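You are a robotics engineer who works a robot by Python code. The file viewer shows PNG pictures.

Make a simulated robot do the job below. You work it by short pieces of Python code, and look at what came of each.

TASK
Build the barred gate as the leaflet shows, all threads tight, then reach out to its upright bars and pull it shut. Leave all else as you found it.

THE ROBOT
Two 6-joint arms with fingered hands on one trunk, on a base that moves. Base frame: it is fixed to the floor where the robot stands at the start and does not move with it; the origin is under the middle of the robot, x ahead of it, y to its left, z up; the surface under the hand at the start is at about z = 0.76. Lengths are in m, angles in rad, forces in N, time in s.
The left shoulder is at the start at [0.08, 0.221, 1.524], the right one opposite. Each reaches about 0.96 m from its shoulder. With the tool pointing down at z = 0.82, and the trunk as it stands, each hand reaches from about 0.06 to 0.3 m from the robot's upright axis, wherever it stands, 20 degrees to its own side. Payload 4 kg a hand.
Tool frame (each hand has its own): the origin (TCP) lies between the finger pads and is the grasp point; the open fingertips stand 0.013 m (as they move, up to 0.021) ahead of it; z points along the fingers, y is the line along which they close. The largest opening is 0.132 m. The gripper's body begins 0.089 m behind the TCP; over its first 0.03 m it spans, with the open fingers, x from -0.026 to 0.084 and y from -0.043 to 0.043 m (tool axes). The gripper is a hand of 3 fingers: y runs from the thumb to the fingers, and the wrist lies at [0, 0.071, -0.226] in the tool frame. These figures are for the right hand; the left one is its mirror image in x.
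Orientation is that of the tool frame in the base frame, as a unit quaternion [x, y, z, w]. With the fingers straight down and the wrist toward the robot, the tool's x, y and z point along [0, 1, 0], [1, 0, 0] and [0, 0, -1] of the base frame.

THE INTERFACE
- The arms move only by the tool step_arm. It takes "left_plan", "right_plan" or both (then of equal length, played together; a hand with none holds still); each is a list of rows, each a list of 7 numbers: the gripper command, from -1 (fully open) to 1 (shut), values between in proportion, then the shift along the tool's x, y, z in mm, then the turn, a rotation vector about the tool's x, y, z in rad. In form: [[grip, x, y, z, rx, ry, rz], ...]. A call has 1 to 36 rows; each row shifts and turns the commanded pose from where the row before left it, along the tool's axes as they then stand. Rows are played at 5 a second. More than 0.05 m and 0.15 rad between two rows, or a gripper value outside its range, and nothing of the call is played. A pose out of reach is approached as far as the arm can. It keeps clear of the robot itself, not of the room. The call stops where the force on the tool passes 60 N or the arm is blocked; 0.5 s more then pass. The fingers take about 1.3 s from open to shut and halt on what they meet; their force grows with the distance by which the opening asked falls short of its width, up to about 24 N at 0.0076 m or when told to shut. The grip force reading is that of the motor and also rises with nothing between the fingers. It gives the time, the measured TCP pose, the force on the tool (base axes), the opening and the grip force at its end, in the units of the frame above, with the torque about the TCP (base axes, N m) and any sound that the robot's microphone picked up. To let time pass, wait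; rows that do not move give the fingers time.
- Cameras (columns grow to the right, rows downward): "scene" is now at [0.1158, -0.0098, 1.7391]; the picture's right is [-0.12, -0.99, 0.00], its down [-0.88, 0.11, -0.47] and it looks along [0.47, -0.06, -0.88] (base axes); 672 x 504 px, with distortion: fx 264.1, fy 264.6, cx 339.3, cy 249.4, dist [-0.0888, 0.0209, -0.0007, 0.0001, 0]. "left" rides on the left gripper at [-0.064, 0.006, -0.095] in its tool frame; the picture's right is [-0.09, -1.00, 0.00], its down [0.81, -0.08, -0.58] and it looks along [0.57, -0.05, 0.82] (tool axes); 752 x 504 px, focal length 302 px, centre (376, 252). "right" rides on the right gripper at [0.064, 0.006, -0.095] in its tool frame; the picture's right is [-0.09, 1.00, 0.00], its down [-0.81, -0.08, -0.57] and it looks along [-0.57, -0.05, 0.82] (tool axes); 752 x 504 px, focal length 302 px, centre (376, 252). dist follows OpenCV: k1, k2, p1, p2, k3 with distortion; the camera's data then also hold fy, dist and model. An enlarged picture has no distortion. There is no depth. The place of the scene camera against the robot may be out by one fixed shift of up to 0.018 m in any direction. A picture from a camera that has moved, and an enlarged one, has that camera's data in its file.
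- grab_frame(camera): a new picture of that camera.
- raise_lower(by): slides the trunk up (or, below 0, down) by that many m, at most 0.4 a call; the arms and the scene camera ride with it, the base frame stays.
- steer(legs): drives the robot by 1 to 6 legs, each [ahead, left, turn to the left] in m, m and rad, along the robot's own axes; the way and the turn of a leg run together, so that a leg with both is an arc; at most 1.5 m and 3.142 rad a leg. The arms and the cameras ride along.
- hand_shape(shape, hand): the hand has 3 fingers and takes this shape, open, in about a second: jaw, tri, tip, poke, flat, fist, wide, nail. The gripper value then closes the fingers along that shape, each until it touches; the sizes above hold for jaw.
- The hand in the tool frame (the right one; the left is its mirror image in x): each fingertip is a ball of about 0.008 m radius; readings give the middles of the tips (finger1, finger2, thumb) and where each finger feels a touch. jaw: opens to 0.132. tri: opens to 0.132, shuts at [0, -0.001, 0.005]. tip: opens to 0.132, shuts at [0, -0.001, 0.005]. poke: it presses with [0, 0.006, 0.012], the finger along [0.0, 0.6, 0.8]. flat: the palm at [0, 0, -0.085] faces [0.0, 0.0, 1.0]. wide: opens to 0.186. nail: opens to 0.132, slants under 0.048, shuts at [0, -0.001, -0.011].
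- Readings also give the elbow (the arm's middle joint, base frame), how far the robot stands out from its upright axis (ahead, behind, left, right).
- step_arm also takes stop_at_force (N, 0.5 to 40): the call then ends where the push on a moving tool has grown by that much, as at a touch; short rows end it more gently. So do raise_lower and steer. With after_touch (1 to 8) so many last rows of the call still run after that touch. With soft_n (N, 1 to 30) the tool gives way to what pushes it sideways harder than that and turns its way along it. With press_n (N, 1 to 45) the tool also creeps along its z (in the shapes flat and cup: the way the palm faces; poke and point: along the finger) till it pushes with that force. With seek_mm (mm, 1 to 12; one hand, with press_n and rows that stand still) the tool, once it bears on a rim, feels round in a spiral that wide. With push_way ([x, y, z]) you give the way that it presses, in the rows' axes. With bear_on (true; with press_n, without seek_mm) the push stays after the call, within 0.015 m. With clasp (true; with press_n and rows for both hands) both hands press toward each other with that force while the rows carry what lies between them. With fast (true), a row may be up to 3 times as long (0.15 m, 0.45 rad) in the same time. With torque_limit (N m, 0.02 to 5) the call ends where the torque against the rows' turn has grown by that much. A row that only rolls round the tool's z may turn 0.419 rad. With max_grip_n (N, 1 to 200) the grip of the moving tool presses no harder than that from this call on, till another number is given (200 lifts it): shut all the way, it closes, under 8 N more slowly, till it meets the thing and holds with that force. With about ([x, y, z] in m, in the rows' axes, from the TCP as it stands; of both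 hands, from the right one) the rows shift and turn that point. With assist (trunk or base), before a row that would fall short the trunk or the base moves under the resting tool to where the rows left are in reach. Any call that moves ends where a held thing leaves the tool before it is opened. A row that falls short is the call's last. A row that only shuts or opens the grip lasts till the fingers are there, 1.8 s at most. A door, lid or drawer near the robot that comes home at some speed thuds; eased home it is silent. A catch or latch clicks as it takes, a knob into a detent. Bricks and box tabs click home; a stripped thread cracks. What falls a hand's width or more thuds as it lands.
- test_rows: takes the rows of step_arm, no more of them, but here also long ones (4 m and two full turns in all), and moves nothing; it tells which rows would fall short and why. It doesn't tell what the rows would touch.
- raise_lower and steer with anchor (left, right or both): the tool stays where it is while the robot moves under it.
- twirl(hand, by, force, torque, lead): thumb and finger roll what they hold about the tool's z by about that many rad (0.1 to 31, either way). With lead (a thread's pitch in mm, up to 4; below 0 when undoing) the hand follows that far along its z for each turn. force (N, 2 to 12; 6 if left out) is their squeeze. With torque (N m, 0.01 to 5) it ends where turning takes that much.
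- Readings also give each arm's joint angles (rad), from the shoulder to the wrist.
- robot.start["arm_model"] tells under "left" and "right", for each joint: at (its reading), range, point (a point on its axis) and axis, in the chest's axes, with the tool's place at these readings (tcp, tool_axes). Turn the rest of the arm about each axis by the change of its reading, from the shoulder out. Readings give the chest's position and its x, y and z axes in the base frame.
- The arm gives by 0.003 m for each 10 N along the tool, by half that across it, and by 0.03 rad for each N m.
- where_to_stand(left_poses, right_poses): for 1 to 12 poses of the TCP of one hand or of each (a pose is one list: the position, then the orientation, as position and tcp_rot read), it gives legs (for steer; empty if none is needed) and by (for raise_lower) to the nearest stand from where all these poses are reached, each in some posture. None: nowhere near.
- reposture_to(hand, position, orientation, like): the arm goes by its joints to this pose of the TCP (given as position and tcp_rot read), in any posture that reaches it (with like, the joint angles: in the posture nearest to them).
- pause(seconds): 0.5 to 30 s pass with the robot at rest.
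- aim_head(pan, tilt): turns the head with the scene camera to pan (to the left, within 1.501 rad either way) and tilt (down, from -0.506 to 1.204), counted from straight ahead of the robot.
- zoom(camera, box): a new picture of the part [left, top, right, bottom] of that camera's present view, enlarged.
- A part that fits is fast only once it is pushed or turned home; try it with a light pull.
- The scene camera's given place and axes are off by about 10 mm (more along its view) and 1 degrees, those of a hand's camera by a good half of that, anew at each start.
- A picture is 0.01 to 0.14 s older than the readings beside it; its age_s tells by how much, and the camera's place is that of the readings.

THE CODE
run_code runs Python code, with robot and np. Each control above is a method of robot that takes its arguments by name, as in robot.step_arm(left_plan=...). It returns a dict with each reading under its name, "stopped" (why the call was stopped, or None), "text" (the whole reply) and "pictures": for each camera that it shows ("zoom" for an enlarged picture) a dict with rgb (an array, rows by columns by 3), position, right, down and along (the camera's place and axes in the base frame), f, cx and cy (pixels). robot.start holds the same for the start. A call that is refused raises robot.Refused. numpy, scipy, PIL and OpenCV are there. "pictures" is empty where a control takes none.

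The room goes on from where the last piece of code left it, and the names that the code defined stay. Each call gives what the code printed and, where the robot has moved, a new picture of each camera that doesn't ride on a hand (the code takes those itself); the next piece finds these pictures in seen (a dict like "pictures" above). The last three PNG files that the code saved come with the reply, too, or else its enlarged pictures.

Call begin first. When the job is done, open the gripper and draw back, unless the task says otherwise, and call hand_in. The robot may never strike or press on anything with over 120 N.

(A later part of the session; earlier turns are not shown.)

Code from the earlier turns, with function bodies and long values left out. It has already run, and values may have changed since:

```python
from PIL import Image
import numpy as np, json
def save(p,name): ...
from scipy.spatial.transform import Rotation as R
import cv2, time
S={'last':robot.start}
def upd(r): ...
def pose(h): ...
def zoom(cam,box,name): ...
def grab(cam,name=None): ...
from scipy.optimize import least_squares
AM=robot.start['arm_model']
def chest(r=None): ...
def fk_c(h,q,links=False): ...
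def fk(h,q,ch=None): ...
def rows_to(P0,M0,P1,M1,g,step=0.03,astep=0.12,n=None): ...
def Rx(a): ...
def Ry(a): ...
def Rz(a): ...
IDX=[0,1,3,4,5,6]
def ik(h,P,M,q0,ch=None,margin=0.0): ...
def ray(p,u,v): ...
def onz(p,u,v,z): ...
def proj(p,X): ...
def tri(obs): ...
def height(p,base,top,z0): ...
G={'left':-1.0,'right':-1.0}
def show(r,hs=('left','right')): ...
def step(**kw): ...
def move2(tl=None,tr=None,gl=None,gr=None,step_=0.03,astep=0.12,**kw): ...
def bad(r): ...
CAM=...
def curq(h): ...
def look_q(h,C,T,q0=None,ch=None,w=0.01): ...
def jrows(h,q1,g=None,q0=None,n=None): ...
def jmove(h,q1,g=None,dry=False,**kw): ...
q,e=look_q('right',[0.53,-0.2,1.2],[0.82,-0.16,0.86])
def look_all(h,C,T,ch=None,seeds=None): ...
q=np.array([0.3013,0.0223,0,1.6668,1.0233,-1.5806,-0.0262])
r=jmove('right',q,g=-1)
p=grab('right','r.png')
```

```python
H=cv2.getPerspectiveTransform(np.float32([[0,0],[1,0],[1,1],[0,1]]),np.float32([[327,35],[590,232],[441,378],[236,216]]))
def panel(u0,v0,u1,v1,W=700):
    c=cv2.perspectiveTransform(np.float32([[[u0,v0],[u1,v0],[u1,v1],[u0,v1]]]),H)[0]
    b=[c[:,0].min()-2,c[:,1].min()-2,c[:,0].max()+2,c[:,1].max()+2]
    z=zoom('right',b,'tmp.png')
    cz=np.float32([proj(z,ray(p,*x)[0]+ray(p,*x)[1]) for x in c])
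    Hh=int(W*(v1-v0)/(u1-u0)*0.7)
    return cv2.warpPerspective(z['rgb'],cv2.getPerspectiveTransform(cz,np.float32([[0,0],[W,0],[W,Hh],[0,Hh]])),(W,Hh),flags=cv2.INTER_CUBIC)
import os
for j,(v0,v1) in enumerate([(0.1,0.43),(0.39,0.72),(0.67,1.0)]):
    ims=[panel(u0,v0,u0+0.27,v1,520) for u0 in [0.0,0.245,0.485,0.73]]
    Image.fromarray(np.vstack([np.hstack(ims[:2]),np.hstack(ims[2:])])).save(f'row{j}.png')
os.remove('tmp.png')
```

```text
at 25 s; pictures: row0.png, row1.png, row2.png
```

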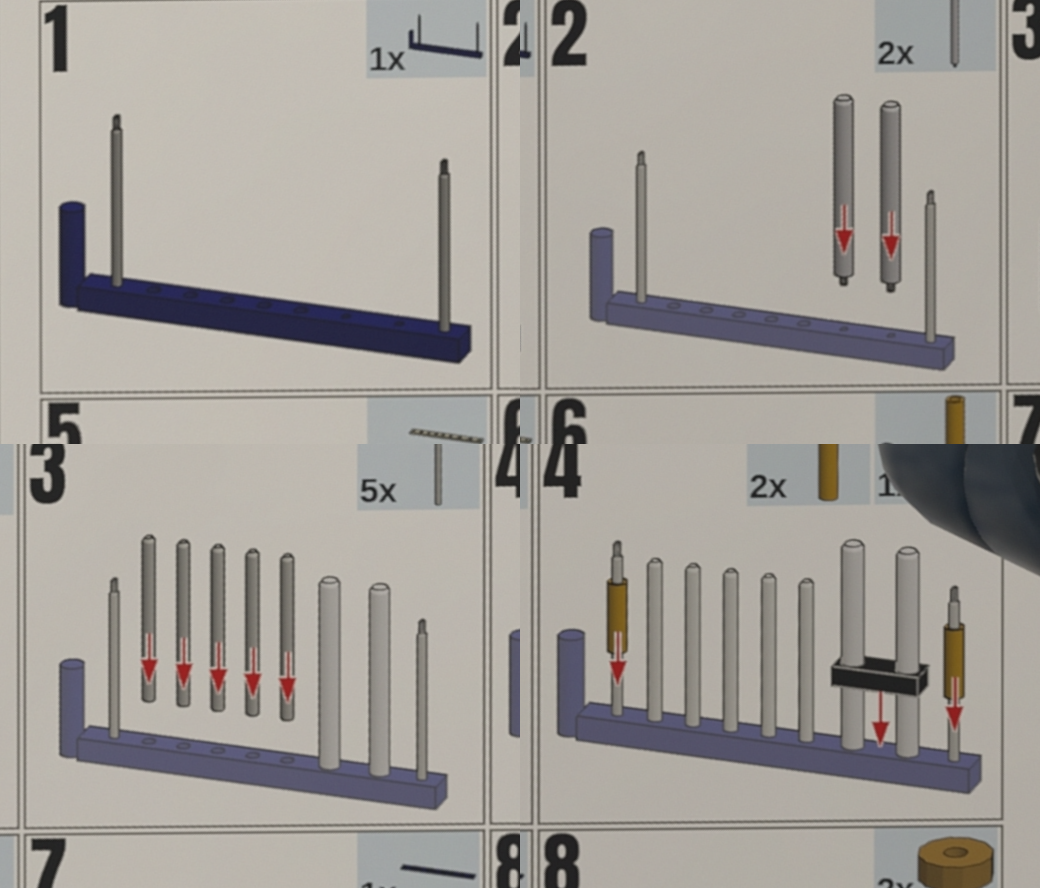

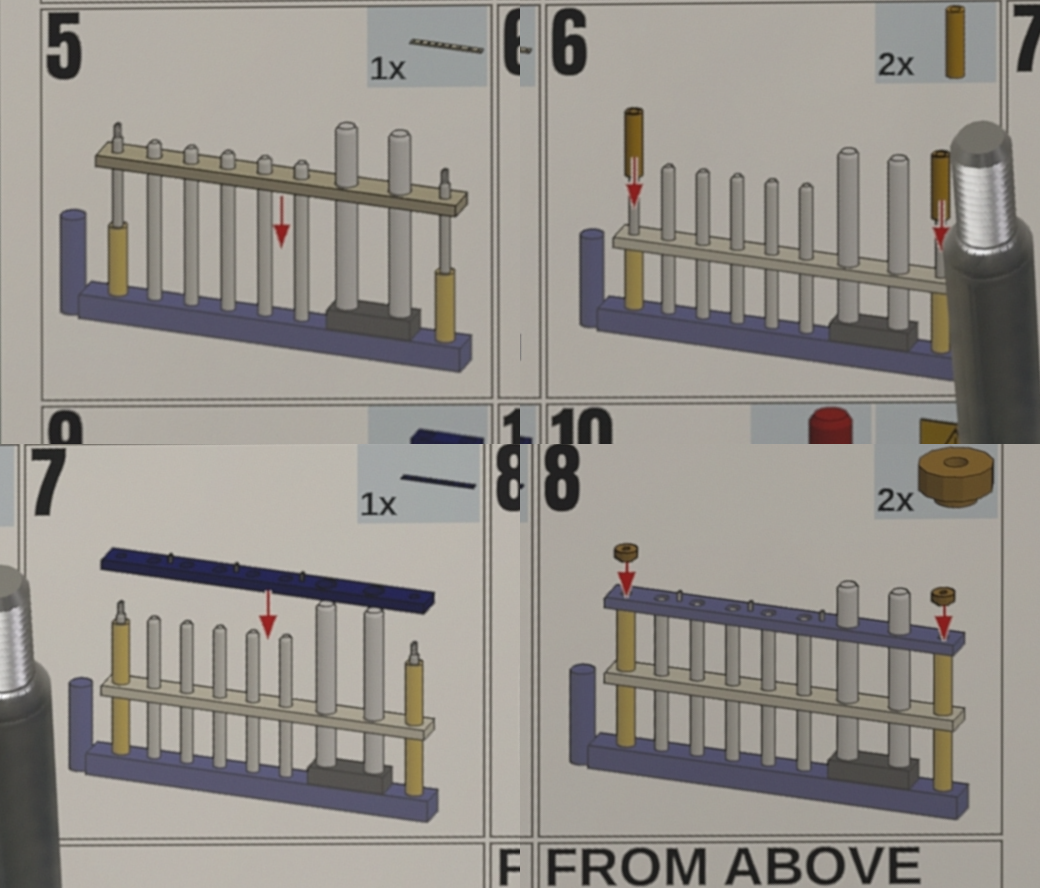

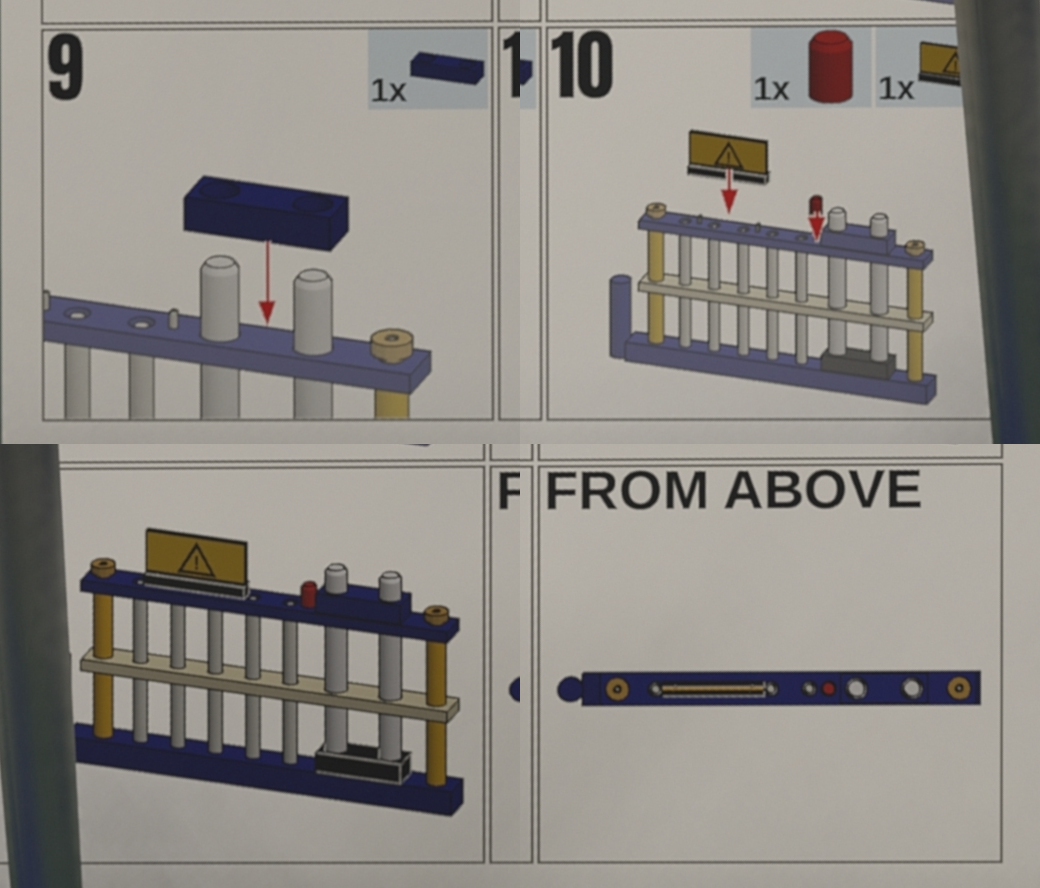

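```python
print(S['last']['right_tcp_rot'],S['last']['right_position'])
for q,P,M in look_all('right',[0.55,-0.12,1.2],[0.6,-0.08,0.79]): print(q,P,M[:,2])
```

```text
[0.721, 0.372, 0.585, -0.001] [0.609, -0.1879, 1.11]
[ 0.0678  0.042   0.      1.7546  0.9612 -1.6703  0.7681] [ 0.5644 -0.1055  1.0868] [ 0.5874  0.3675 -0.721 ]
[-0.0268 -0.0678  0.      1.8712  0.8687 -1.3143  1.0967] [ 0.5656 -0.106   1.0869] [ 0.6626  0.1567 -0.7324]
[-0.1754 -0.1173  0.      1.9269  0.5949 -0.9807  1.5596] [ 0.5666 -0.1069  1.0869] [ 0.6519 -0.0659 -0.7555]
[-0.3325 -0.0883  0.      1.9124  0.0886 -0.8296  2.2299] [ 0.5672 -0.1081  1.0869] [ 0.557  -0.2666 -0.7866]
[-0.4449  0.0083  0.      1.8303 -0.3958 -0.9419  2.8636] [ 0.5673 -0.1095  1.0868] [ 0.3923 -0.4146 -0.8211]
[-0.4889  0.2902  0.      1.5196 -0.7896 -1.4246 -2.6859] [ 0.5659 -0.1117  1.0864] [-0.0393 -0.4741 -0.8796]
[-0.4462  0.4319  0.      1.3282 -0.8146 -1.6524 -2.4171] [ 0.5647 -0.1123  1.0862] [-0.2405 -0.3766 -0.8946]
[-0.3792  0.556   0.      1.1406 -0.759  -1.8516 -2.1497] [ 0.5634 -0.1123  1.086 ] [-0.3901 -0.2097 -0.8966]
at 25 s; pictures: none, as the robot has not moved
```

```python
r=jmove('right',[-0.1754,-0.1173,0,1.9269,0.5949,-0.9807,1.5596]); show(r,['right'])
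p=grab('right','r.png')
t0=time.time(); z=zoom('right',[376-62,252-62,376+63,252+63],'z1.png'); print(time.time()-t0,z['rgb'].shape,z['f'])
```

```text
path n 10 min [ 0.5666 -0.1879  1.0794] max [ 0.6071 -0.1069  1.1133]
t 27.3 stopped None
  right [ 0.5712 -0.1057  1.0839] F [0.1, -0.2, 0.6] M [-0.01, 0.02, 0.02] gap 0.1314 gf 0.0 q [-0.18 -0.12  0.    1.92  0.6  -0.97  1.56]
  >> right joints allow a turn about the tool's z of: [0.698, -5.061]
1.231583833694458 (504, 752, 3) 1215.5
at 27 s; pictures: scene, r.png, z1.png
```

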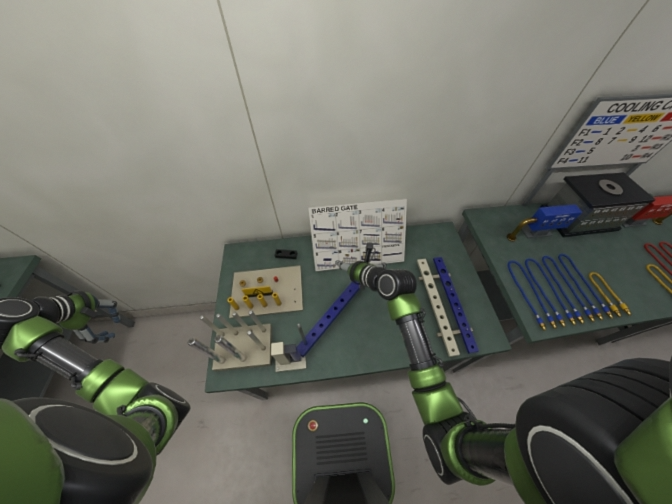

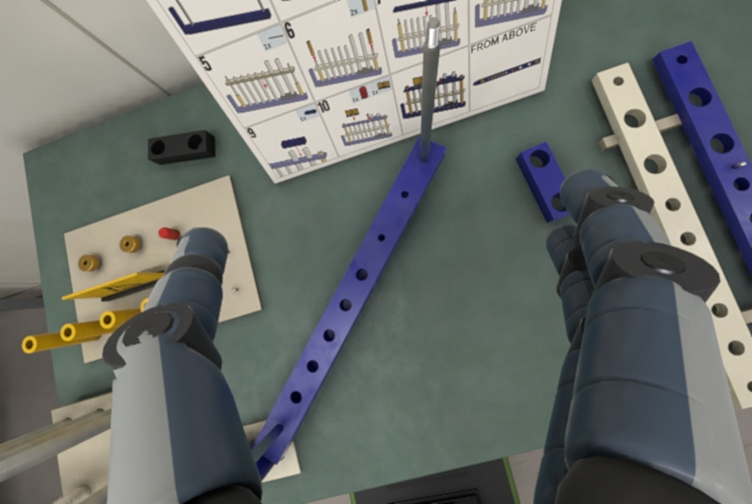

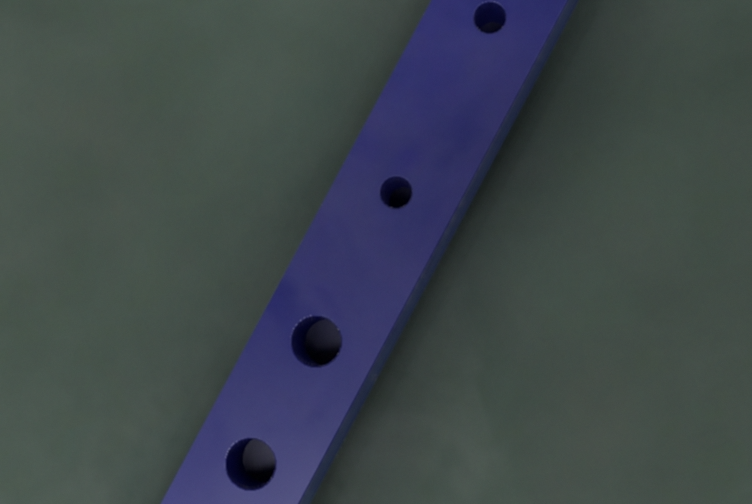

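```python
from scipy.ndimage import map_coordinates, gaussian_filter
def projv(p,X):
    X=np.asarray(X,float)-np.array(p['position']); c=X@np.array([p['right'],p['down'],p['along']]).T
    x=c[...,0]/c[...,2];y=c[...,1]/c[...,2]
    if p.get('dist') is not None:
        k1,k2,p1,p2,k3=p['dist']; r2=x*x+y*y; k=1+k1*r2+k2*r2**2+k3*r2**3
        x,y=x*k+2*p1*x*y+p2*(r2+2*x*x),y*k+p1*(r2+2*y*y)+2*p2*x*y
    return np.stack([p['cx']+p['f']*x,p['cy']+p.get('fy',p['f'])*y],-1)
PO=0.5  # pixel index = coordinate - PO
def samp(im,uv): return map_coordinates(im,[uv[...,1]-PO,uv[...,0]-PO],order=1,mode='nearest')
def chan(p,c):
    a=np.asarray(p['rgb'],float)
    return a.mean(2) if c is None else a@np.array(c,float)
def circfit(p,X0,r0,search=0.006,sign=1,c=None,rtol=0.25):
    im=gaussian_filter(chan(p,c),0.6); X0=np.array(X0,float)
    px=np.linalg.norm(X0-p['position'])/p['f']; d=max(px*0.9,r0*0.08)
    th=np.linspace(0,2*np.pi,48,endpoint=False); E=np.stack([np.cos(th),np.sin(th),0*th],1)
    def score(C,r):
        a=samp(im,projv(p,C[...,None,:]+E*(r+d))); b=samp(im,projv(p,C[...,None,:]+E*(r-d)))
        g=sign*(a-b); return (np.sign(g)*np.sqrt(np.abs(g))).mean(-1)
    g=np.arange(-search,search+1e-9,max(px*0.5,search/25)); C=X0+np.stack(list(np.meshgrid(g,g))+[np.zeros((len(g),len(g)))],-1)
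    best=(-1e9,)
    for r in r0*np.linspace(1-rtol,1+rtol,5):
        s=score(C,r); i=np.unravel_index(s.argmax(),s.shape)
        if s[i]>best[0]: best=(s[i],C[i],r)
    s,Cc,r=best
    for it in range(2):
        rr=r+np.linspace(-2.2*d,2.2*d,45); pr=sign*samp(im,projv(p,Cc+E[:,None,:]*rr[None,:,None]))
        gr=np.clip(np.gradient(pr,axis=1),0,None); gr=np.clip(gr-0.4*gr.max(1,keepdims=True),0,None); w=gr.sum(1)+1e-9
        re=(gr*rr).sum(1)/w; ok=w>1e-3; pts=Cc[:2]+E[ok,:2]*re[ok,None]
        if ok.sum()<10: return Cc,r,0,1
        sol=least_squares(lambda x:(np.linalg.norm(pts-x[:2],axis=1)-x[2])/px,[Cc[0],Cc[1],r],loss='cauchy',f_scale=0.3,x_scale=1e-3)
        Cc=np.array([sol.x[0],sol.x[1],X0[2]]); r=sol.x[2]
    return Cc,r,s,np.median(np.abs(sol.fun))
FE={}
for n,uv in zip(range(1,8),[(296,397),(312,366),(329,335),(345,304),(362,274),(381,237),(404,194)]):
    FE[f'b{n}']=[onz(p,*uv,0.795),0.007 if n<6 else 0.0045,(0,0,1)]
for n,uv,rr in [(8,(618,81),.0058),(7,(634,118),.0115),(6,(655,163),.0115),(5,(673,204),.008),(4,(688,239),.008),(2,(719,310),.008),(1,(737,348),.008)]:
    FE[f'c{n}']=[onz(p,*uv,0.785),rr,None]
for k,(X,rr,c) in FE.items(): print(k,circfit(p,X,rr,c=c))
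VR=[p]
```

```text
b1 (array([0.4443, 0.0779, 0.795 ]), np.float64(0.00777917100775048), np.float64(8.75241517667127), np.float64(0.025732430802675614))
b2 (array([0.4786, 0.0464, 0.795 ]), np.float64(0.007835394553638702), np.float64(8.810238293040332), np.float64(0.030741005773055746))
b3 (array([0.5129, 0.0149, 0.795 ]), np.float64(0.007910983113680443), np.float64(8.391148049179918), np.float64(0.04929173596972834))
b4 (array([ 0.547 , -0.0167,  0.795 ]), np.float64(0.008021977300310842), np.float64(7.665922159786976), np.float64(0.04018260055097067))
b5 (array([ 0.5812, -0.048 ,  0.795 ]), np.float64(0.00795629692439772), np.float64(7.06969965386165), np.float64(0.04357734545450535))
b6 (array([ 0.6231, -0.0864,  0.795 ]), np.float64(0.004530144043438949), np.float64(7.21292217460676), np.float64(0.026731729345543815))
b7 (array([ 0.6724, -0.1318,  0.795 ]), np.float64(0.004742028214815256), np.float64(6.909625305055797), np.float64(0.04307707775291503))
c8 (array([ 0.7444, -0.4411,  0.785 ]), np.float64(0.006144805473516902), np.float64(10.108263257532938), np.float64(0.03063836646392255))
c7 (array([ 0.6895, -0.4437,  0.785 ]), np.float64(0.01279852520626457), np.float64(10.134985604064655), np.float64(0.05538547160161763))
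c6 (array([ 0.6244, -0.4466,  0.785 ]), np.float64(0.012857966970681011), np.float64(10.065628650779965), np.float64(0.03958027262406952))
c5 (array([ 0.5693, -0.449 ,  0.785 ]), np.float64(0.008321554072316682), np.float64(10.381671583592967), np.float64(0.035069729709091065))
c4 (array([ 0.5242, -0.451 ,  0.785 ]), np.float64(0.008368085839544003), np.float64(10.533782763277928), np.float64(0.03344603665584691))
c2 (array([ 0.4339, -0.455 ,  0.785 ]), np.float64(0.008401816976705527), np.float64(10.41753237465364), np.float64(0.049963323657024016))
c1 (array([ 0.3888, -0.4569,  0.785 ]), np.float64(0.00842069507410247), np.float64(10.50854625651612), np.float64(0.03527404777885551))
at 27 s; pictures: none, as the robot has not moved
```

```python
for C,T in [([0.45,-0.2,1.19],[0.6,-0.2,0.79]),([0.62,-0.32,1.19],[0.56,-0.15,0.79]),([0.66,-0.05,1.19],[0.56,-0.2,0.79])]:
    print(C)
    for q,P,M in look_all('right',C,T): print('  ',q,P,M[:,2])
```

```text
[0.45, -0.2, 1.19]
   [-0.2782  0.2068  0.      1.665  -0.8712 -1.9039 -2.0631] [ 0.4892 -0.2033  1.0819] [-0.2224 -0.1829 -0.9576]
   [ 0.3511 -0.1578  0.      1.9332  0.8733 -1.8538  0.2549] [ 0.4903 -0.1965  1.0823] [ 0.6929  0.3774 -0.6144]
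   [ 0.3086 -0.2968  0.      2.0056  0.9585 -1.5013  0.4984] [ 0.4915 -0.1967  1.0828] [ 0.7972  0.1829 -0.5753]
   [ 0.1664 -0.4057  0.      2.0524  0.9534 -1.0562  0.7863] [ 0.4926 -0.1975  1.0832] [ 0.824  -0.0393 -0.5653]
   [-0.0685 -0.4461  0.      2.0657  0.6636 -0.587   1.341 ] [ 0.4934 -0.1986  1.0834] [ 0.769  -0.2556 -0.5859]
   [-0.2989 -0.3982  0.      2.043  -0.3453 -0.4704  2.5861] [ 0.4936 -0.1999  1.0836] [ 0.6408 -0.433  -0.634 ]
   [-0.4701 -0.1454  0.      1.9108 -0.9863 -1.1255 -2.6736] [ 0.4928 -0.2024  1.0832] [ 0.2506 -0.573  -0.7803]
   [-0.4411 -0.0068  0.      1.8225 -1.0026 -1.4211 -2.4616] [ 0.4917 -0.2032  1.0828] [ 0.0481 -0.5143 -0.8562]
   [-0.3718  0.1141  0.      1.7364 -0.9623 -1.6783 -2.2678] [ 0.4905 -0.2035  1.0824] [-0.118  -0.3774 -0.9185]
[0.62, -0.32, 1.19]
   [ 0.4526  0.3192  0.      1.3387  1.2175 -1.8669  0.9592] [ 0.6059 -0.2725  1.0862] [ 0.4443  0.4582 -0.7698]
   [ 0.3954  0.2039  0.      1.5629  1.1031 -1.591   1.3255] [ 0.6069 -0.2732  1.0857] [ 0.4477  0.2522 -0.8579]
   [ 0.296   0.1495  0.      1.6986  0.8509 -1.3546  1.7312] [ 0.6076 -0.2743  1.0852] [ 0.3659  0.056  -0.929 ]
   [ 0.1781  0.1649  0.      1.7346  0.4893 -1.2333  2.1989] [ 0.6077 -0.2755  1.0846] [ 0.2113 -0.1004 -0.9723]
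   [ 0.0768  0.2438  0.      1.6669  0.1166 -1.2605  2.6594] [ 0.6073 -0.2767  1.0842] [ 0.0075 -0.1932 -0.9811]
   [-0.0024  0.5185  0.      1.2525 -0.3585 -1.5281 -2.9125] [ 0.6053 -0.2784  1.0837] [-0.4208 -0.1434 -0.8957]
   [ 0.0145  0.6999  0.      0.9058 -0.4488 -1.6487 -2.6033] [ 0.604  -0.2787  1.0838] [-0.5802 -0.0084 -0.8144]
[0.66, -0.05, 1.19]
   [-0.1816  0.425   0.      1.414   0.5105 -1.7986  1.2355] [ 0.6346 -0.0862  1.0838] [ 0.317  -0.0873 -0.9444]
   [-0.2733  0.349   0.      1.5128  0.3054 -1.5577  1.5673] [ 0.6358 -0.0868  1.0837] [ 0.3718 -0.2949 -0.8803]
   [-0.3786  0.3365  0.      1.4911  0.0084 -1.3615  1.9536] [ 0.6367 -0.0878  1.0839] [ 0.3415 -0.5002 -0.7957]
   [-0.4685  0.3934  0.      1.3495 -0.3414 -1.2617  2.3983] [ 0.6371 -0.0891  1.0842] [ 0.2309 -0.672  -0.7036]
   [-0.5225  0.5207  0.      1.0839 -0.6733 -1.2695  2.8682] [ 0.6371 -0.0904  1.0847] [ 0.0567 -0.7841 -0.618 ]
   [-0.5365  0.7575  0.      0.6042 -0.9272 -1.3314 -2.9064] [ 0.6365 -0.0915  1.0853] [-0.1545 -0.8194 -0.552 ]
at 27 s; pictures: none, as the robot has not moved
```

```python
def handpts(h):
    s=1 if h=='right' else -1
    return np.array([[0.02,0.083,0.013],[-0.02,0.083,0.013],[0,-0.084,0.013],[0.028,0.083,-0.06],[-0.028,0.083,-0.06],[0,-0.084,-0.06],[s*0.09,0.025,-0.085],[s*0.09,-0.015,-0.085],[0,0.05,-0.14],[0,-0.05,-0.14],[s*0.05,0,-0.14],[-s*0.05,0,-0.14]])
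def lowest(h,q0,q1,n=20,ch=None):
    lo=[]
    for i in range(n+1):
        P,M=fk(h,q0+(np.array(q1)-q0)*i/n,ch); X=P+handpts(h)@M.T; lo.append(X[X[:,2].argmin()])
    lo=np.array(lo); return lo[lo[:,2].argmin()]
QS=[[0.3954,0.2039,0,1.5629,1.1031,-1.591,1.3255],[0.0768,0.2438,0,1.6669,0.1166,-1.2605,2.6594],[-0.3786,0.3365,0,1.4911,0.0084,-1.3615,1.9536],[0.3086,-0.2968,0,2.0056,0.9585,-1.5013,0.4984],[-0.2782,0.2068,0,1.665,-0.8712,-1.85,-2.0631],[-0.4701,-0.1454,0,1.9108,-0.9863,-1.1255,-2.6736],[0.0145,0.6999,0,0.9058,-0.4488,-1.6487,-2.6033]]
q0=curq('right')
for q in QS:
    print(lowest('right',q0,q)); q0=np.array(q)
```

```text
[ 0.5792 -0.2819  1.0307]
[ 0.5594 -0.3464  1.0332]
[ 0.6614 -0.0217  1.0365]
[ 0.5743 -0.0998  0.9949]
[ 0.4989 -0.1908  0.9708]
[ 0.4263 -0.1716  1.0303]
[ 0.4685 -0.1841  1.0109]
at 27 s; pictures: none, as the robot has not moved
```

```python
OBS={'post1':([0.42,0.10,0.76],[0.42,0.10,1.015],0.008),'post2':([0.715,-0.18,0.76],[0.715,-0.18,1.015],0.008),
     'hinge':([0.375,0.175,0.76],[0.375,0.175,0.89],0.035)}
for i,y in enumerate([0.275,0.336,0.395,0.458]): OBS[f'thin{i}']=([0.465,y,0.76],[0.465,y,1.0],0.008)
OBS['thin4']=([0.39,0.275,0.76],[0.39,0.275,1.0],0.008)
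OBS['thick0']=([0.37,0.36,0.76],[0.37,0.36,1.06],0.012);OBS['thick1']=([0.37,0.44,0.76],[0.37,0.44,1.06],0.012)
OBS['leaftop']=([0.90,0.04,1.03],[0.90,-0.39,1.03],0.02);OBS['leafmid']=([0.83,0.04,0.9],[0.83,-0.39,0.9],0.03)
def spheres(h,q,ch=None,gap=0.132):
    ch=ch or chest(); P,M,pts=fk_c(h,q,True); cp,cR=ch; P=cR@P+cp; M=cR@M; pts=[cR@x+cp for x in pts]
    s=1 if h=='right' else -1; o=gap/2+0.008; L=[]
    for t in np.linspace(0,1,5):
        y=o*(1-t)+0.035*t+0.02*np.sin(np.pi*t); z=0.004-0.1*t
        L+=[(P+M@[0.012,y,z],0.011),(P+M@[-0.012,y,z],0.011),(P+M@[0,-y,z],0.011)]
    L+=[(P+M@[0,0,-0.115],0.045),(P+M@[s*0.066,0.006,-0.1],0.024),(P+M@[0,0.02,-0.16],0.05),(P+M@[0,0.045,-0.195],0.05),(pts[5],0.06)]
    for t in np.linspace(0,1,8): L.append((pts[3]*(1-t)+pts[5]*t,0.055))
    for t in np.linspace(0,1,6): L.append((pts[1]*(1-t)+pts[3]*t,0.065))
    return L
def clearance(h,q,ch=None,gap=0.132,skip=()):
    L=spheres(h,q,ch,gap); X=np.array([l[0] for l in L]); rr=np.array([l[1] for l in L]); best=((X[:,2]-rr-0.76).min(),'table')
    for k,(a,b,r) in OBS.items():
        if k in skip: continue
        a=np.array(a);b=np.array(b); t=np.clip((X-a)@(b-a)/((b-a)@(b-a)),0,1); d=np.linalg.norm(X-a-t[:,None]*(b-a),axis=1)-rr-r
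        if d.min()<best[0]: best=(d.min(),k,int(d.argmin()))
    return best
def pathclear(h,q0,q1,n=25,**kw): return min((clearance(h,np.array(q0)+(np.array(q1)-q0)*i/n,**kw) for i in range(n+1)),key=lambda x:x[0])
for q in QS:
    c=pathclear('right',curq('right'),q); print(c)
    if c[0]<0.025: print('skip'); continue
    r=jmove('right',q); 
    if bad(r): show(r); break
    upd(robot.pause(seconds=0.5))
    VR.append(grab('right'))
def sheet(ps,name,cols=3,sc=0.5):
    ims=[cv2.resize(np.asarray(p['rgb'] if isinstance(p,dict) else p),None,fx=sc,fy=sc,interpolation=cv2.INTER_AREA) for p in ps]
    while len(ims)%cols: ims.append(ims[0]*0)
    Image.fromarray(np.vstack([np.hstack(ims[i:i+cols]) for i in range(0,len(ims),cols)])).save(name)
sheet(VR,'sheet.png')
```

```text
(np.float64(0.10437819126235695), 'post2', 2)
path n 6 min [ 0.5679 -0.2732  1.0662] max [ 0.6069 -0.1075  1.0869]
(np.float64(0.0766586650659786), 'post2', 2)
path n 11 min [ 0.5926 -0.2841  1.0602] max [ 0.6066 -0.2717  1.0857]
(np.float64(0.04155899612047829), 'post2', 2)
path n 9 min [ 0.6066 -0.2764  1.0794] max [ 0.6364 -0.0884  1.0829]
(np.float64(0.0993109407207863), 'post2', 0)
path n 10 min [ 0.4918 -0.1959  1.0296] max [ 0.6369 -0.0879  1.0827]
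(np.float64(0.14284781708028513), 'post2', 1)
path n 29 min [ 0.4906 -0.2035  1.0299] max [ 0.5321 -0.1535  1.0813]
(np.float64(0.15600757120966727), 'post2', 2)
path n 9 min [ 0.493  -0.2081  1.0696] max [ 0.5018 -0.2013  1.0837]
(np.float64(0.09379692860480243), 'post2', 8)
path n 9 min [ 0.4915 -0.2769  1.0335] max [ 0.6027 -0.201   1.0842]
at 52 s; pictures: scene, sheet.png
```

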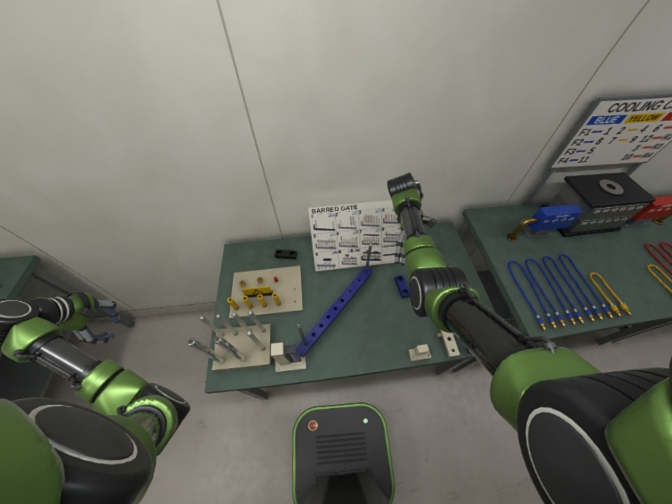

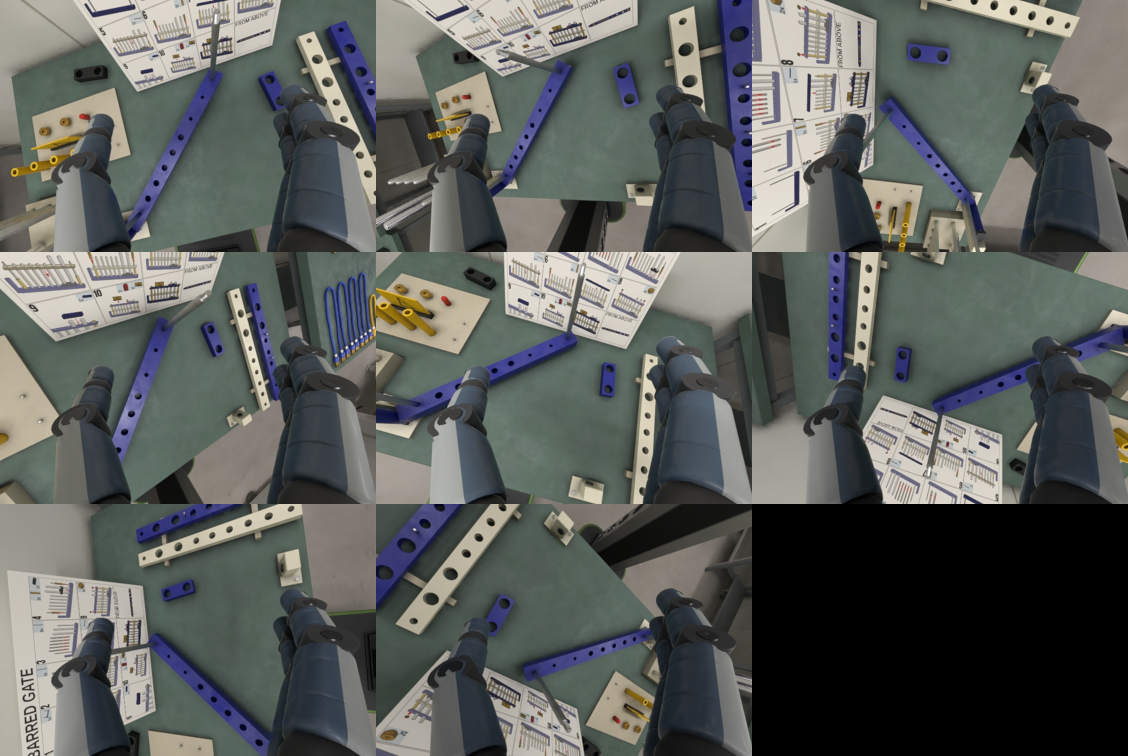

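```python
for k in list(FE):
    X,rr,s,e=circfit(VR[0],FE[k][0],FE[k][1],c=FE[k][2]); FE[k][0]=X; FE[k][1]=rr
FE['c3']=[(FE['c2'][0]+FE['c4'][0])/2,0.0084,None]; FE['c0']=[2*FE['c1'][0]-FE['c2'][0],0.0061,None]
CAL={'left':np.zeros(7),'right':np.zeros(7),'scene':np.zeros(7)}
def corr(p,x):
    B=np.array([p['right'],p['down'],p['along']]).T; U,_,Vt=np.linalg.svd(B); B=U@Vt
    B2=B@R.from_rotvec(x[3:6]).as_matrix(); q=dict(p)
    q.update(position=np.array(p['position'])+B@x[:3],right=B2[:,0],down=B2[:,1],along=B2[:,2])
    if x[6]!=0:
        q['f']=p['f']*(1+x[6])
        if 'fy' in p: q['fy']=p['fy']*(1+x[6])
    return q
def detect(V,cal,names,search,smin=5):
    ob=[]
    for i,p0 in enumerate(V):
        p=corr(p0,cal)
        for k in names:
            X,rr,c=FE[k][:3]; sg=FE[k][3] if len(FE[k])>3 else 1
            if (np.array(X)-p['position'])@p['along']<0.03: continue
            uv=projv(p,X)
            if not(10<uv[0]<p['rgb'].shape[1]-10 and 10<uv[1]<p['rgb'].shape[0]-10): continue
            C,r_,s,e=circfit(p,X,rr,search,sign=sg,c=c,rtol=0.1)
            if s>smin and e<0.12 and abs(r_/rr-1)<0.2: ob.append((i,k,projv(p,C),r_))
    return ob
def bundle(V,ob,x0,fitf=False,fixed=()):
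    ks=sorted({o[1] for o in ob if sum(1 for a in ob if a[1]==o[1])>=2 or o[1] in fixed}); ob=[o for o in ob if o[1] in ks]
    free=[k for k in ks if k not in fixed]
    def f(x):
        c=x[:7].copy(); 
        if not fitf: c[6]=0
        ps=[corr(p,c) for p in V]; D={k:x[7+3*j:10+3*j] for j,k in enumerate(free)}
        return np.concatenate([projv(ps[i],D[k] if k in D else FE[k][0])-uv for i,k,uv,_ in ob]+[x[6:7]*1e-3])
    s=least_squares(f,np.r_[x0,np.concatenate([FE[k][0] for k in free]+[[]])],loss='soft_l1',f_scale=0.5,x_scale=1e-3)
    res=s.fun[:-1].reshape(-1,2)
    return s.x[:7],{k:s.x[7+3*j:10+3*j] for j,k in enumerate(free)},res,ob
for it,se in enumerate([0.018,0.005]):
    ob=detect(VR,CAL['right'],list(FE),se)
    c,D,res,ob=bundle(VR,ob,CAL['right']); CAL['right']=c
    for k in D: FE[k][0]=D[k]
    print(len(ob),c,'rms',np.sqrt((res**2).mean()))
for i in range(len(VR)):
    m=[j for j,o in enumerate(ob) if o[0]==i]; print(i,len(m),res[m].mean(0),res[m].std(0))
for k in D: print(k,D[k],round(np.median([o[3] for o in ob if o[1]==k])*2000,2))
c2,D2,res2,_=bundle(VR,ob,c,True); print(c2,np.sqrt((res2**2).mean()))
```

```text
99 [-0.0031  0.0017 -0.0035  0.002  -0.0035  0.0033  0.    ] rms 0.3753734161307664
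102 [-0.0032  0.0017 -0.0036  0.002  -0.0032  0.0032  0.    ] rms 0.3762185357871733
0 14 [-0.0556  0.0176] [0.1146 0.1567]
1 10 [-0.214   0.1649] [0.3263 0.2813]
2 12 [-0.2084  0.143 ] [0.1878 0.0738]
3 15 [ 0.4184 -0.3895] [0.3687 0.3176]
4 13 [0.1828 0.3003] [0.306  0.1068]
5 10 [ 0.6816 -0.6537] [0.3174 0.14  ]
6 15 [-0.1907 -0.048 ] [0.0965 0.1063]
7 13 [-0.145   0.1173] [0.3199 0.1346]
b1 [0.4469 0.0785 0.808 ] 14.59
b2 [0.4803 0.0471 0.8086] 15.16
b3 [0.5136 0.0162 0.8084] 14.75
b4 [ 0.5471 -0.0147  0.809 ] 15.07
b5 [ 0.5803 -0.0453  0.8089] 14.98
b6 [ 0.6209 -0.0829  0.809 ] 8.79
b7 [ 0.6689 -0.1273  0.8092] 8.75
c0 [ 0.3397 -0.456   0.783 ] 11.37
c1 [ 0.3871 -0.453   0.786 ] 16.73
c2 [ 0.4327 -0.4509  0.7866] 16.67
c3 [ 0.4779 -0.4489  0.7871] 16.59
c4 [ 0.523  -0.447   0.7871] 16.54
c5 [ 0.5681 -0.4451  0.7872] 16.47
c6 [ 0.6235 -0.4436  0.7864] 25.58
c7 [ 0.6889 -0.4412  0.7861] 25.56
c8 [ 0.7443 -0.439   0.7857] 12.06
[-0.003   0.0016  0.0011  0.0018 -0.0038  0.0049 -0.0148] 0.3299006314683674
at 52 s; pictures: none, as the robot has not moved
```

```python
def bundle2(sets,fitf=False,sp=0.0004,sr=0.001,spx=0.08,fixed=(),verbose=True):
    # sets: {cam:(V,ob)}
    allk=[o[1] for c,(V,ob) in sets.items() for o in ob]
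    ks=sorted({k for k in allk if allk.count(k)>=2 and k not in fixed}); cams=list(sets)
    nv={c:len(sets[c][0]) for c in cams}
    x0=np.concatenate([CAL[c] for c in cams]+[FE[k][0] for k in ks]+[np.zeros(6*nv[c]) for c in cams])
    def f(x,ret=False):
        o=7*len(cams); D={k:x[o+3*j:o+3*j+3] for j,k in enumerate(ks)}; o+=3*len(ks); out=[];pri=[];dv={}
        for k in fixed: D[k]=FE[k][0]
        for ci,c in enumerate(cams):
            cal=x[7*ci:7*ci+7].copy(); pri.append(cal[6:7]/(0.02 if fitf else 1e-5)); V,ob=sets[c]; dv[c]=x[o:o+6*nv[c]].reshape(-1,6)
            for i,p in enumerate(V):
                d=x[o:o+6];o+=6; pri.append(d/np.array([sp]*3+[sr]*3)); pp=corr(p,cal+np.r_[d,0])
                m=[a for a in ob if a[0]==i and a[1] in D]
                if m: out.append(((projv(pp,np.array([D[a[1]] for a in m]))-np.array([a[2] for a in m]))/spx).ravel())
        if ret: return D,np.concatenate(out)*spx,dv
        return np.concatenate(out+pri)
    s=least_squares(f,x0,loss='soft_l1',f_scale=2,x_scale=1e-3,max_nfev=25)
    D,res,dv=f(s.x,True); cal={c:s.x[7*i:7*i+7] for i,c in enumerate(cams)}
    sd=np.sqrt(np.diag(np.linalg.pinv(s.jac.T@s.jac)))
    if verbose:
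        print('rms',np.sqrt((res**2).mean()),'cost',s.cost)
        for i,c in enumerate(cams): print(c,cal[c]*1000,'+-',sd[7*i:7*i+7]*1000,'\n view noise',dv[c].std(0)*1000)
    return cal,D,dv
cal,D,dv=bundle2({'right':(VR,ob)},True)
cal,D,dv=bundle2({'right':(VR,ob)},False); print(dv['right']*1000)
for k in D: print(k,D[k])
```

```text
rms 0.03204749833000554 cost 37.2838740464735
right [-3.0959  1.7616 -3.2775  2.1311 -2.5315 -2.9307  0.2692] +- [0.2597 0.2436 1.914  0.5342 0.5022 1.37   1.2694] 
 view noise [0.3966 0.312  0.7143 0.6068 0.6486 0.8353]
rms 0.03208849995035062 cost 37.30637029314105
right [-3.0945  1.7584 -3.088   2.1307 -2.5439 -2.9515  0.    ] +- [0.2598 0.2431 1.6919 0.5345 0.4985 1.3671 0.01  ] 
 view noise [0.3969 0.3118 0.7148 0.6116 0.6343 0.8355]
[[-0.0103  0.5182  0.4846 -0.6398  0.4708 -0.7531]
 [ 0.0748 -0.047   1.0158 -0.9831 -1.0506  0.2679]
 [-0.1093  0.3794 -0.5682  0.4631 -0.5465  1.2302]
 [ 0.5811 -0.2682 -1.1973  0.9817  0.8109  0.121 ]
 [-0.0068  0.0848  0.9037 -0.2666 -0.025   0.9831]
 [ 0.5038 -0.4329 -0.3274  0.5687  0.8349 -1.3678]
 [-0.7374  0.0978  0.1169  0.0728 -0.4889  0.207 ]
 [-0.3278 -0.2955 -0.3573 -0.1972 -0.0231 -0.7333]]
b1 [0.4461 0.0755 0.8097]
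b2 [0.4794 0.0451 0.8097]
b3 [0.5128 0.0146 0.8097]
b4 [ 0.5461 -0.0158  0.8097]
b5 [ 0.5794 -0.0461  0.8097]
b6 [ 0.6201 -0.0832  0.8098]
b7 [ 0.6681 -0.1272  0.8099]
c0 [ 0.3446 -0.4552  0.7878]
c1 [ 0.3895 -0.4532  0.7876]
c2 [ 0.4346 -0.4511  0.7877]
c3 [ 0.4796 -0.4491  0.7877]
c4 [ 0.5246 -0.4469  0.7878]
c5 [ 0.5697 -0.4449  0.7877]
c6 [ 0.6248 -0.4424  0.7877]
c7 [ 0.6898 -0.4393  0.7878]
c8 [ 0.745  -0.4369  0.7875]
at 52 s; pictures: none, as the robot has not moved
```

```python
CAL['right']=cal['right']; 
for k in D: FE[k][0]=D[k]; FE[k][1]=float(np.median([o[3] for o in ob if o[1]==k]))
obR=ob
QPARK={'right':np.array([0.95,0.45,0,1.6,-0.6,-1.6,-2.2]),'left':np.array([1.03,0.34,0,1.68,0.67,-1.73,2.08])}
print(pathclear('right',curq('right'),QPARK['right']),fk('right',QPARK['right'])[0])
r=jmove('right',QPARK['right']); show(r,['right'])
for C,T in [([0.5,0.3,1.26],[0.52,0.25,0.79]),([0.45,0.1,1.25],[0.55,0.18,0.79]),([0.66,0.25,1.24],[0.53,0.15,0.79])]:
    print(C)
    for q,P,M in look_all('left',C,T): print('  ',q,P,M[:,2],round(clearance('left',q)[0],3))
```

```text
(np.float64(0.14099848418273664), 'post2', 15) [ 0.3586 -0.7175  1.1649]
path n 15 min [ 0.3586 -0.7175  1.0831] max [ 0.6037 -0.2782  1.1649]
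t 56.8 stopped None
  right [ 0.3627 -0.7159  1.1659] F [-0.1, 0.3, -0.4] M [0.04, 0.03, 0.02] gap 0.1315 gf 0.1 q [ 0.94  0.45  0.    1.61 -0.6  -1.61 -2.2 ]
  >> right joints allow a turn about the tool's z of: [0.698, -0.698]
[0.5, 0.3, 1.26]
   [-0.1035  0.2682  0.      1.7543 -0.7573 -1.7703 -2.7983] [0.5055 0.2905 1.1459] [-0.3733  0.3168 -0.8719] 0.13
   [-0.1027 -0.0068  0.      2.0858 -0.4107 -1.3468  2.9125] [0.5072 0.2893 1.1462] [ 0.0338  0.4871 -0.8727] 0.099
   [-0.0036 -0.1275  0.      2.1943 -0.0571 -1.1917  2.4806] [0.5075 0.2883 1.1463] [ 0.2544  0.4447 -0.8588] 0.088
   [ 0.1652 -0.1922  0.      2.2351  0.3966 -1.2115  1.9399] [0.5075 0.2872 1.1464] [ 0.4414  0.3214 -0.8378] 0.09
   [ 0.3497 -0.1726  0.      2.1988  0.7713 -1.4493  1.4642] [0.507  0.2863 1.1465] [ 0.5665  0.1361 -0.8127] 0.106
   [ 0.4801 -0.0801  0.      2.0939  0.989  -1.7763  1.1242] [0.5062 0.2856 1.1465] [ 0.6107 -0.0831 -0.7875] 0.121
[0.45, 0.1, 1.25]
   [-0.4644 -0.341   0.      2.2461 -0.0044 -0.9686  1.9468] [0.4761 0.1175 1.1398] [ 0.6962  0.3245 -0.6403] 0.127
   [-0.2458 -0.3359  0.      2.2797  0.4401 -1.2276  1.3434] [0.4753 0.1168 1.1395] [ 0.7348  0.1049 -0.6701] 0.109
   [-0.0737 -0.2405  0.      2.2487  0.6524 -1.63    0.9594] [0.4743 0.1165 1.1392] [ 0.6876 -0.1099 -0.7177] 0.093
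   [-0.6013  0.2746  0.      1.6128 -1.1445 -1.9115 -2.4508] [0.4747 0.1217 1.1402] [-0.2196  0.5609 -0.7983] 0.084
   [-0.6743  0.1578  0.      1.7352 -1.125  -1.6851 -2.679 ] [0.4756 0.1212 1.1404] [-0.0342  0.6735 -0.7384] 0.082
   [-0.6344 -0.2578  0.      2.1555 -0.5199 -1.0047  2.5967] [0.4765 0.1184 1.1401] [ 0.5777  0.5156 -0.6328] 0.119
[0.66, 0.25, 1.24]
   [-0.1417  0.8163  0.      0.7857 -0.5888 -1.6692 -2.7202] [0.6296 0.2286 1.1316] [-0.6038  0.2611 -0.7532] 0.19
   [-0.1304  0.4723  0.      1.4599 -0.2486 -1.4911  2.8811] [0.6312 0.2272 1.1315] [-0.2073  0.3913 -0.8966] 0.159
   [-0.0644  0.3621  0.      1.6415  0.053  -1.4333  2.5215] [0.6315 0.2262 1.1316] [ 0.0039  0.3299 -0.944 ] 0.151
   [ 0.0379  0.2985  0.      1.7225  0.4038 -1.4545  2.1344] [0.6314 0.2252 1.1319] [ 0.1808  0.1923 -0.9645] 0.153
   [ 0.1519  0.2943  0.      1.6948  0.7363 -1.5789  1.752 ] [0.6309 0.2243 1.1322] [ 0.2964 -0.0005 -0.9551] 0.163
   [ 0.2448  0.352   0.      1.5615  0.9854 -1.7842  1.4002] [0.6302 0.2237 1.1325] [ 0.3331 -0.2192 -0.9171] 0.159
at 57 s; pictures: scene
```

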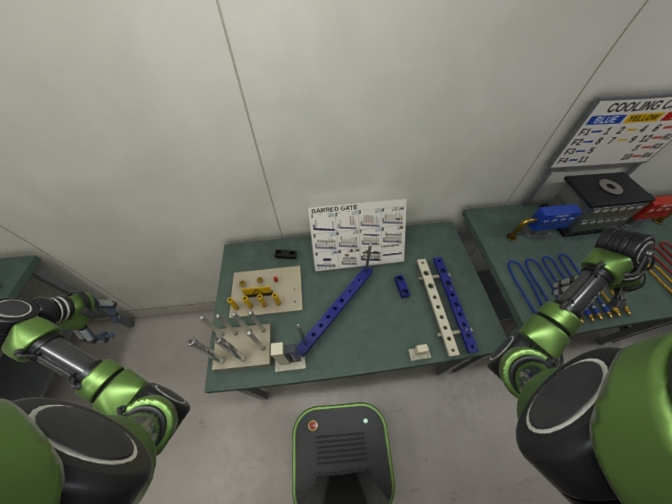

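```python
QL=[[0.4801,-0.0801,0,2.0939,0.989,-1.7763,1.1242],[0.2448,0.352,0,1.5615,0.9854,-1.7842,1.4002],[-0.1304,0.4723,0,1.4599,-0.2486,-1.4911,2.85],[-0.0036,-0.1275,0,2.1943,-0.0571,-1.1917,2.4806],[-0.4644,-0.341,0,2.2461,-0.0044,-0.9686,1.9468],[-0.2,-0.15,0,2.2,0.6524,-1.63,0.9594],[-0.6013,0.3,0,1.6128,-1.1445,-1.85,-2.4508],[-0.1035,0.2682,0,1.7543,-0.7573,-1.7703,-2.7983]]
VL=[]
for q in QL:
    c=pathclear('left',curq('left'),q); print(c)
    if c[0]<0.035: print('skip'); continue
    r=jmove('left',q,g=-1)
    if bad(r): show(r); break
    upd(robot.pause(seconds=0.5))
    VL.append(grab('left'))
sheet(VL,'sheet.png')
```

```text
(np.float64(0.08534232329159784), 'thick1', 0)
path n 12 min [0.3941 0.2856 1.1206] max [0.5075 0.6189 1.1465]
(np.float64(0.11783012695252063), 'thin1', 0)
path n 4 min [0.5044 0.2221 1.128 ] max [0.629  0.2837 1.1452]
(np.float64(0.13754457567246836), 'thin0', 0)
path n 15 min [0.6163 0.2241 1.1018] max [0.6315 0.2469 1.1317]
(np.float64(0.0883464945572432), 'thick0', 0)
path n 5 min [0.5077 0.2265 1.116 ] max [0.6331 0.2864 1.1457]
(np.float64(0.0874952086240949), 'thick0', 0)
path n 8 min [0.4757 0.1153 1.1389] max [0.5063 0.2869 1.1456]
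(np.float64(0.11465367512995767), 'post1', 2)
path n 9 min [0.4776 0.0597 1.1333] max [0.494  0.1169 1.1551]
(np.float64(0.08467676703372295), 'post1', 1)
path n 31 min [0.4928 0.0159 1.0892] max [0.5545 0.1143 1.1555]
(np.float64(0.09524181627856312), 'post1', 0)
path n 5 min [0.4978 0.1134 1.1456] max [0.5094 0.2887 1.1504]
at 85 s; pictures: scene, sheet.png
```

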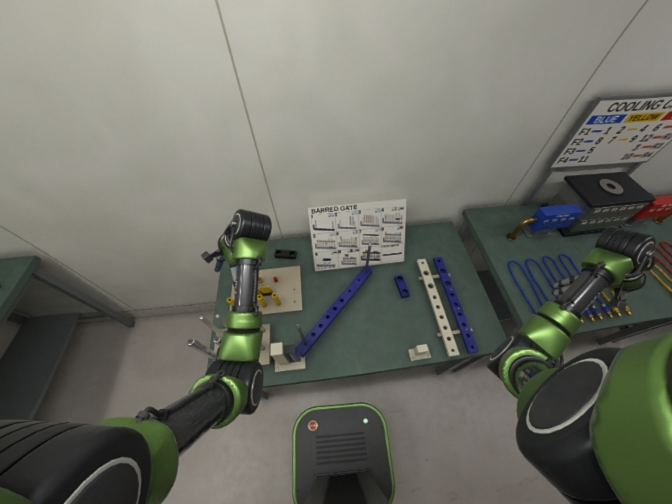

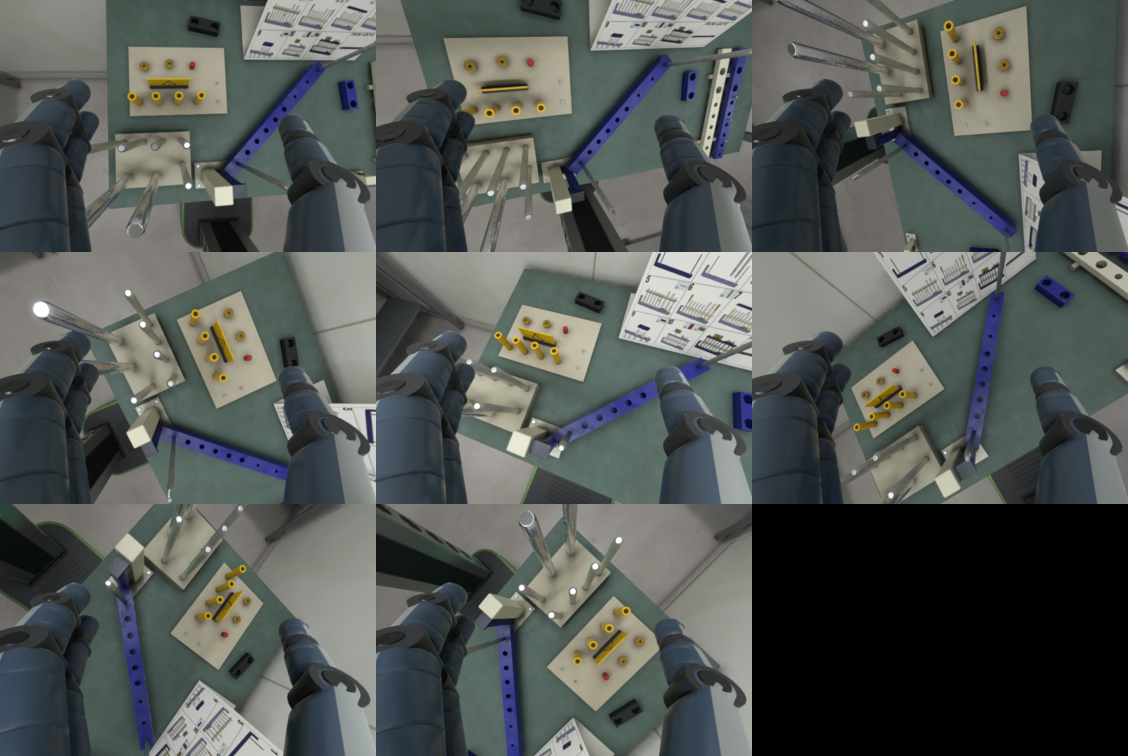

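```python
bn=[f'b{i}' for i in range(1,8)]
for se in [0.015,0.005]:
    obL=detect(VL,CAL['left'],bn,se)
    c,D,res,obL=bundle(VL,obL,CAL['left'],fixed=bn); CAL['left']=c
    print(len(obL),c,np.sqrt((res**2).mean()))
save(VL[0],'a.png'); save(VL[7],'b.png'); save(VL[3],'c.png')
```

```text
54 [-0.0018  0.0001  0.0106  0.0035 -0.0035 -0.0124  0.    ] 0.5418161524194102
54 [-0.0018  0.0001  0.0106  0.0035 -0.0035 -0.0124  0.    ] 0.5418282039735443
at 85 s; pictures: a.png, b.png, c.png
```

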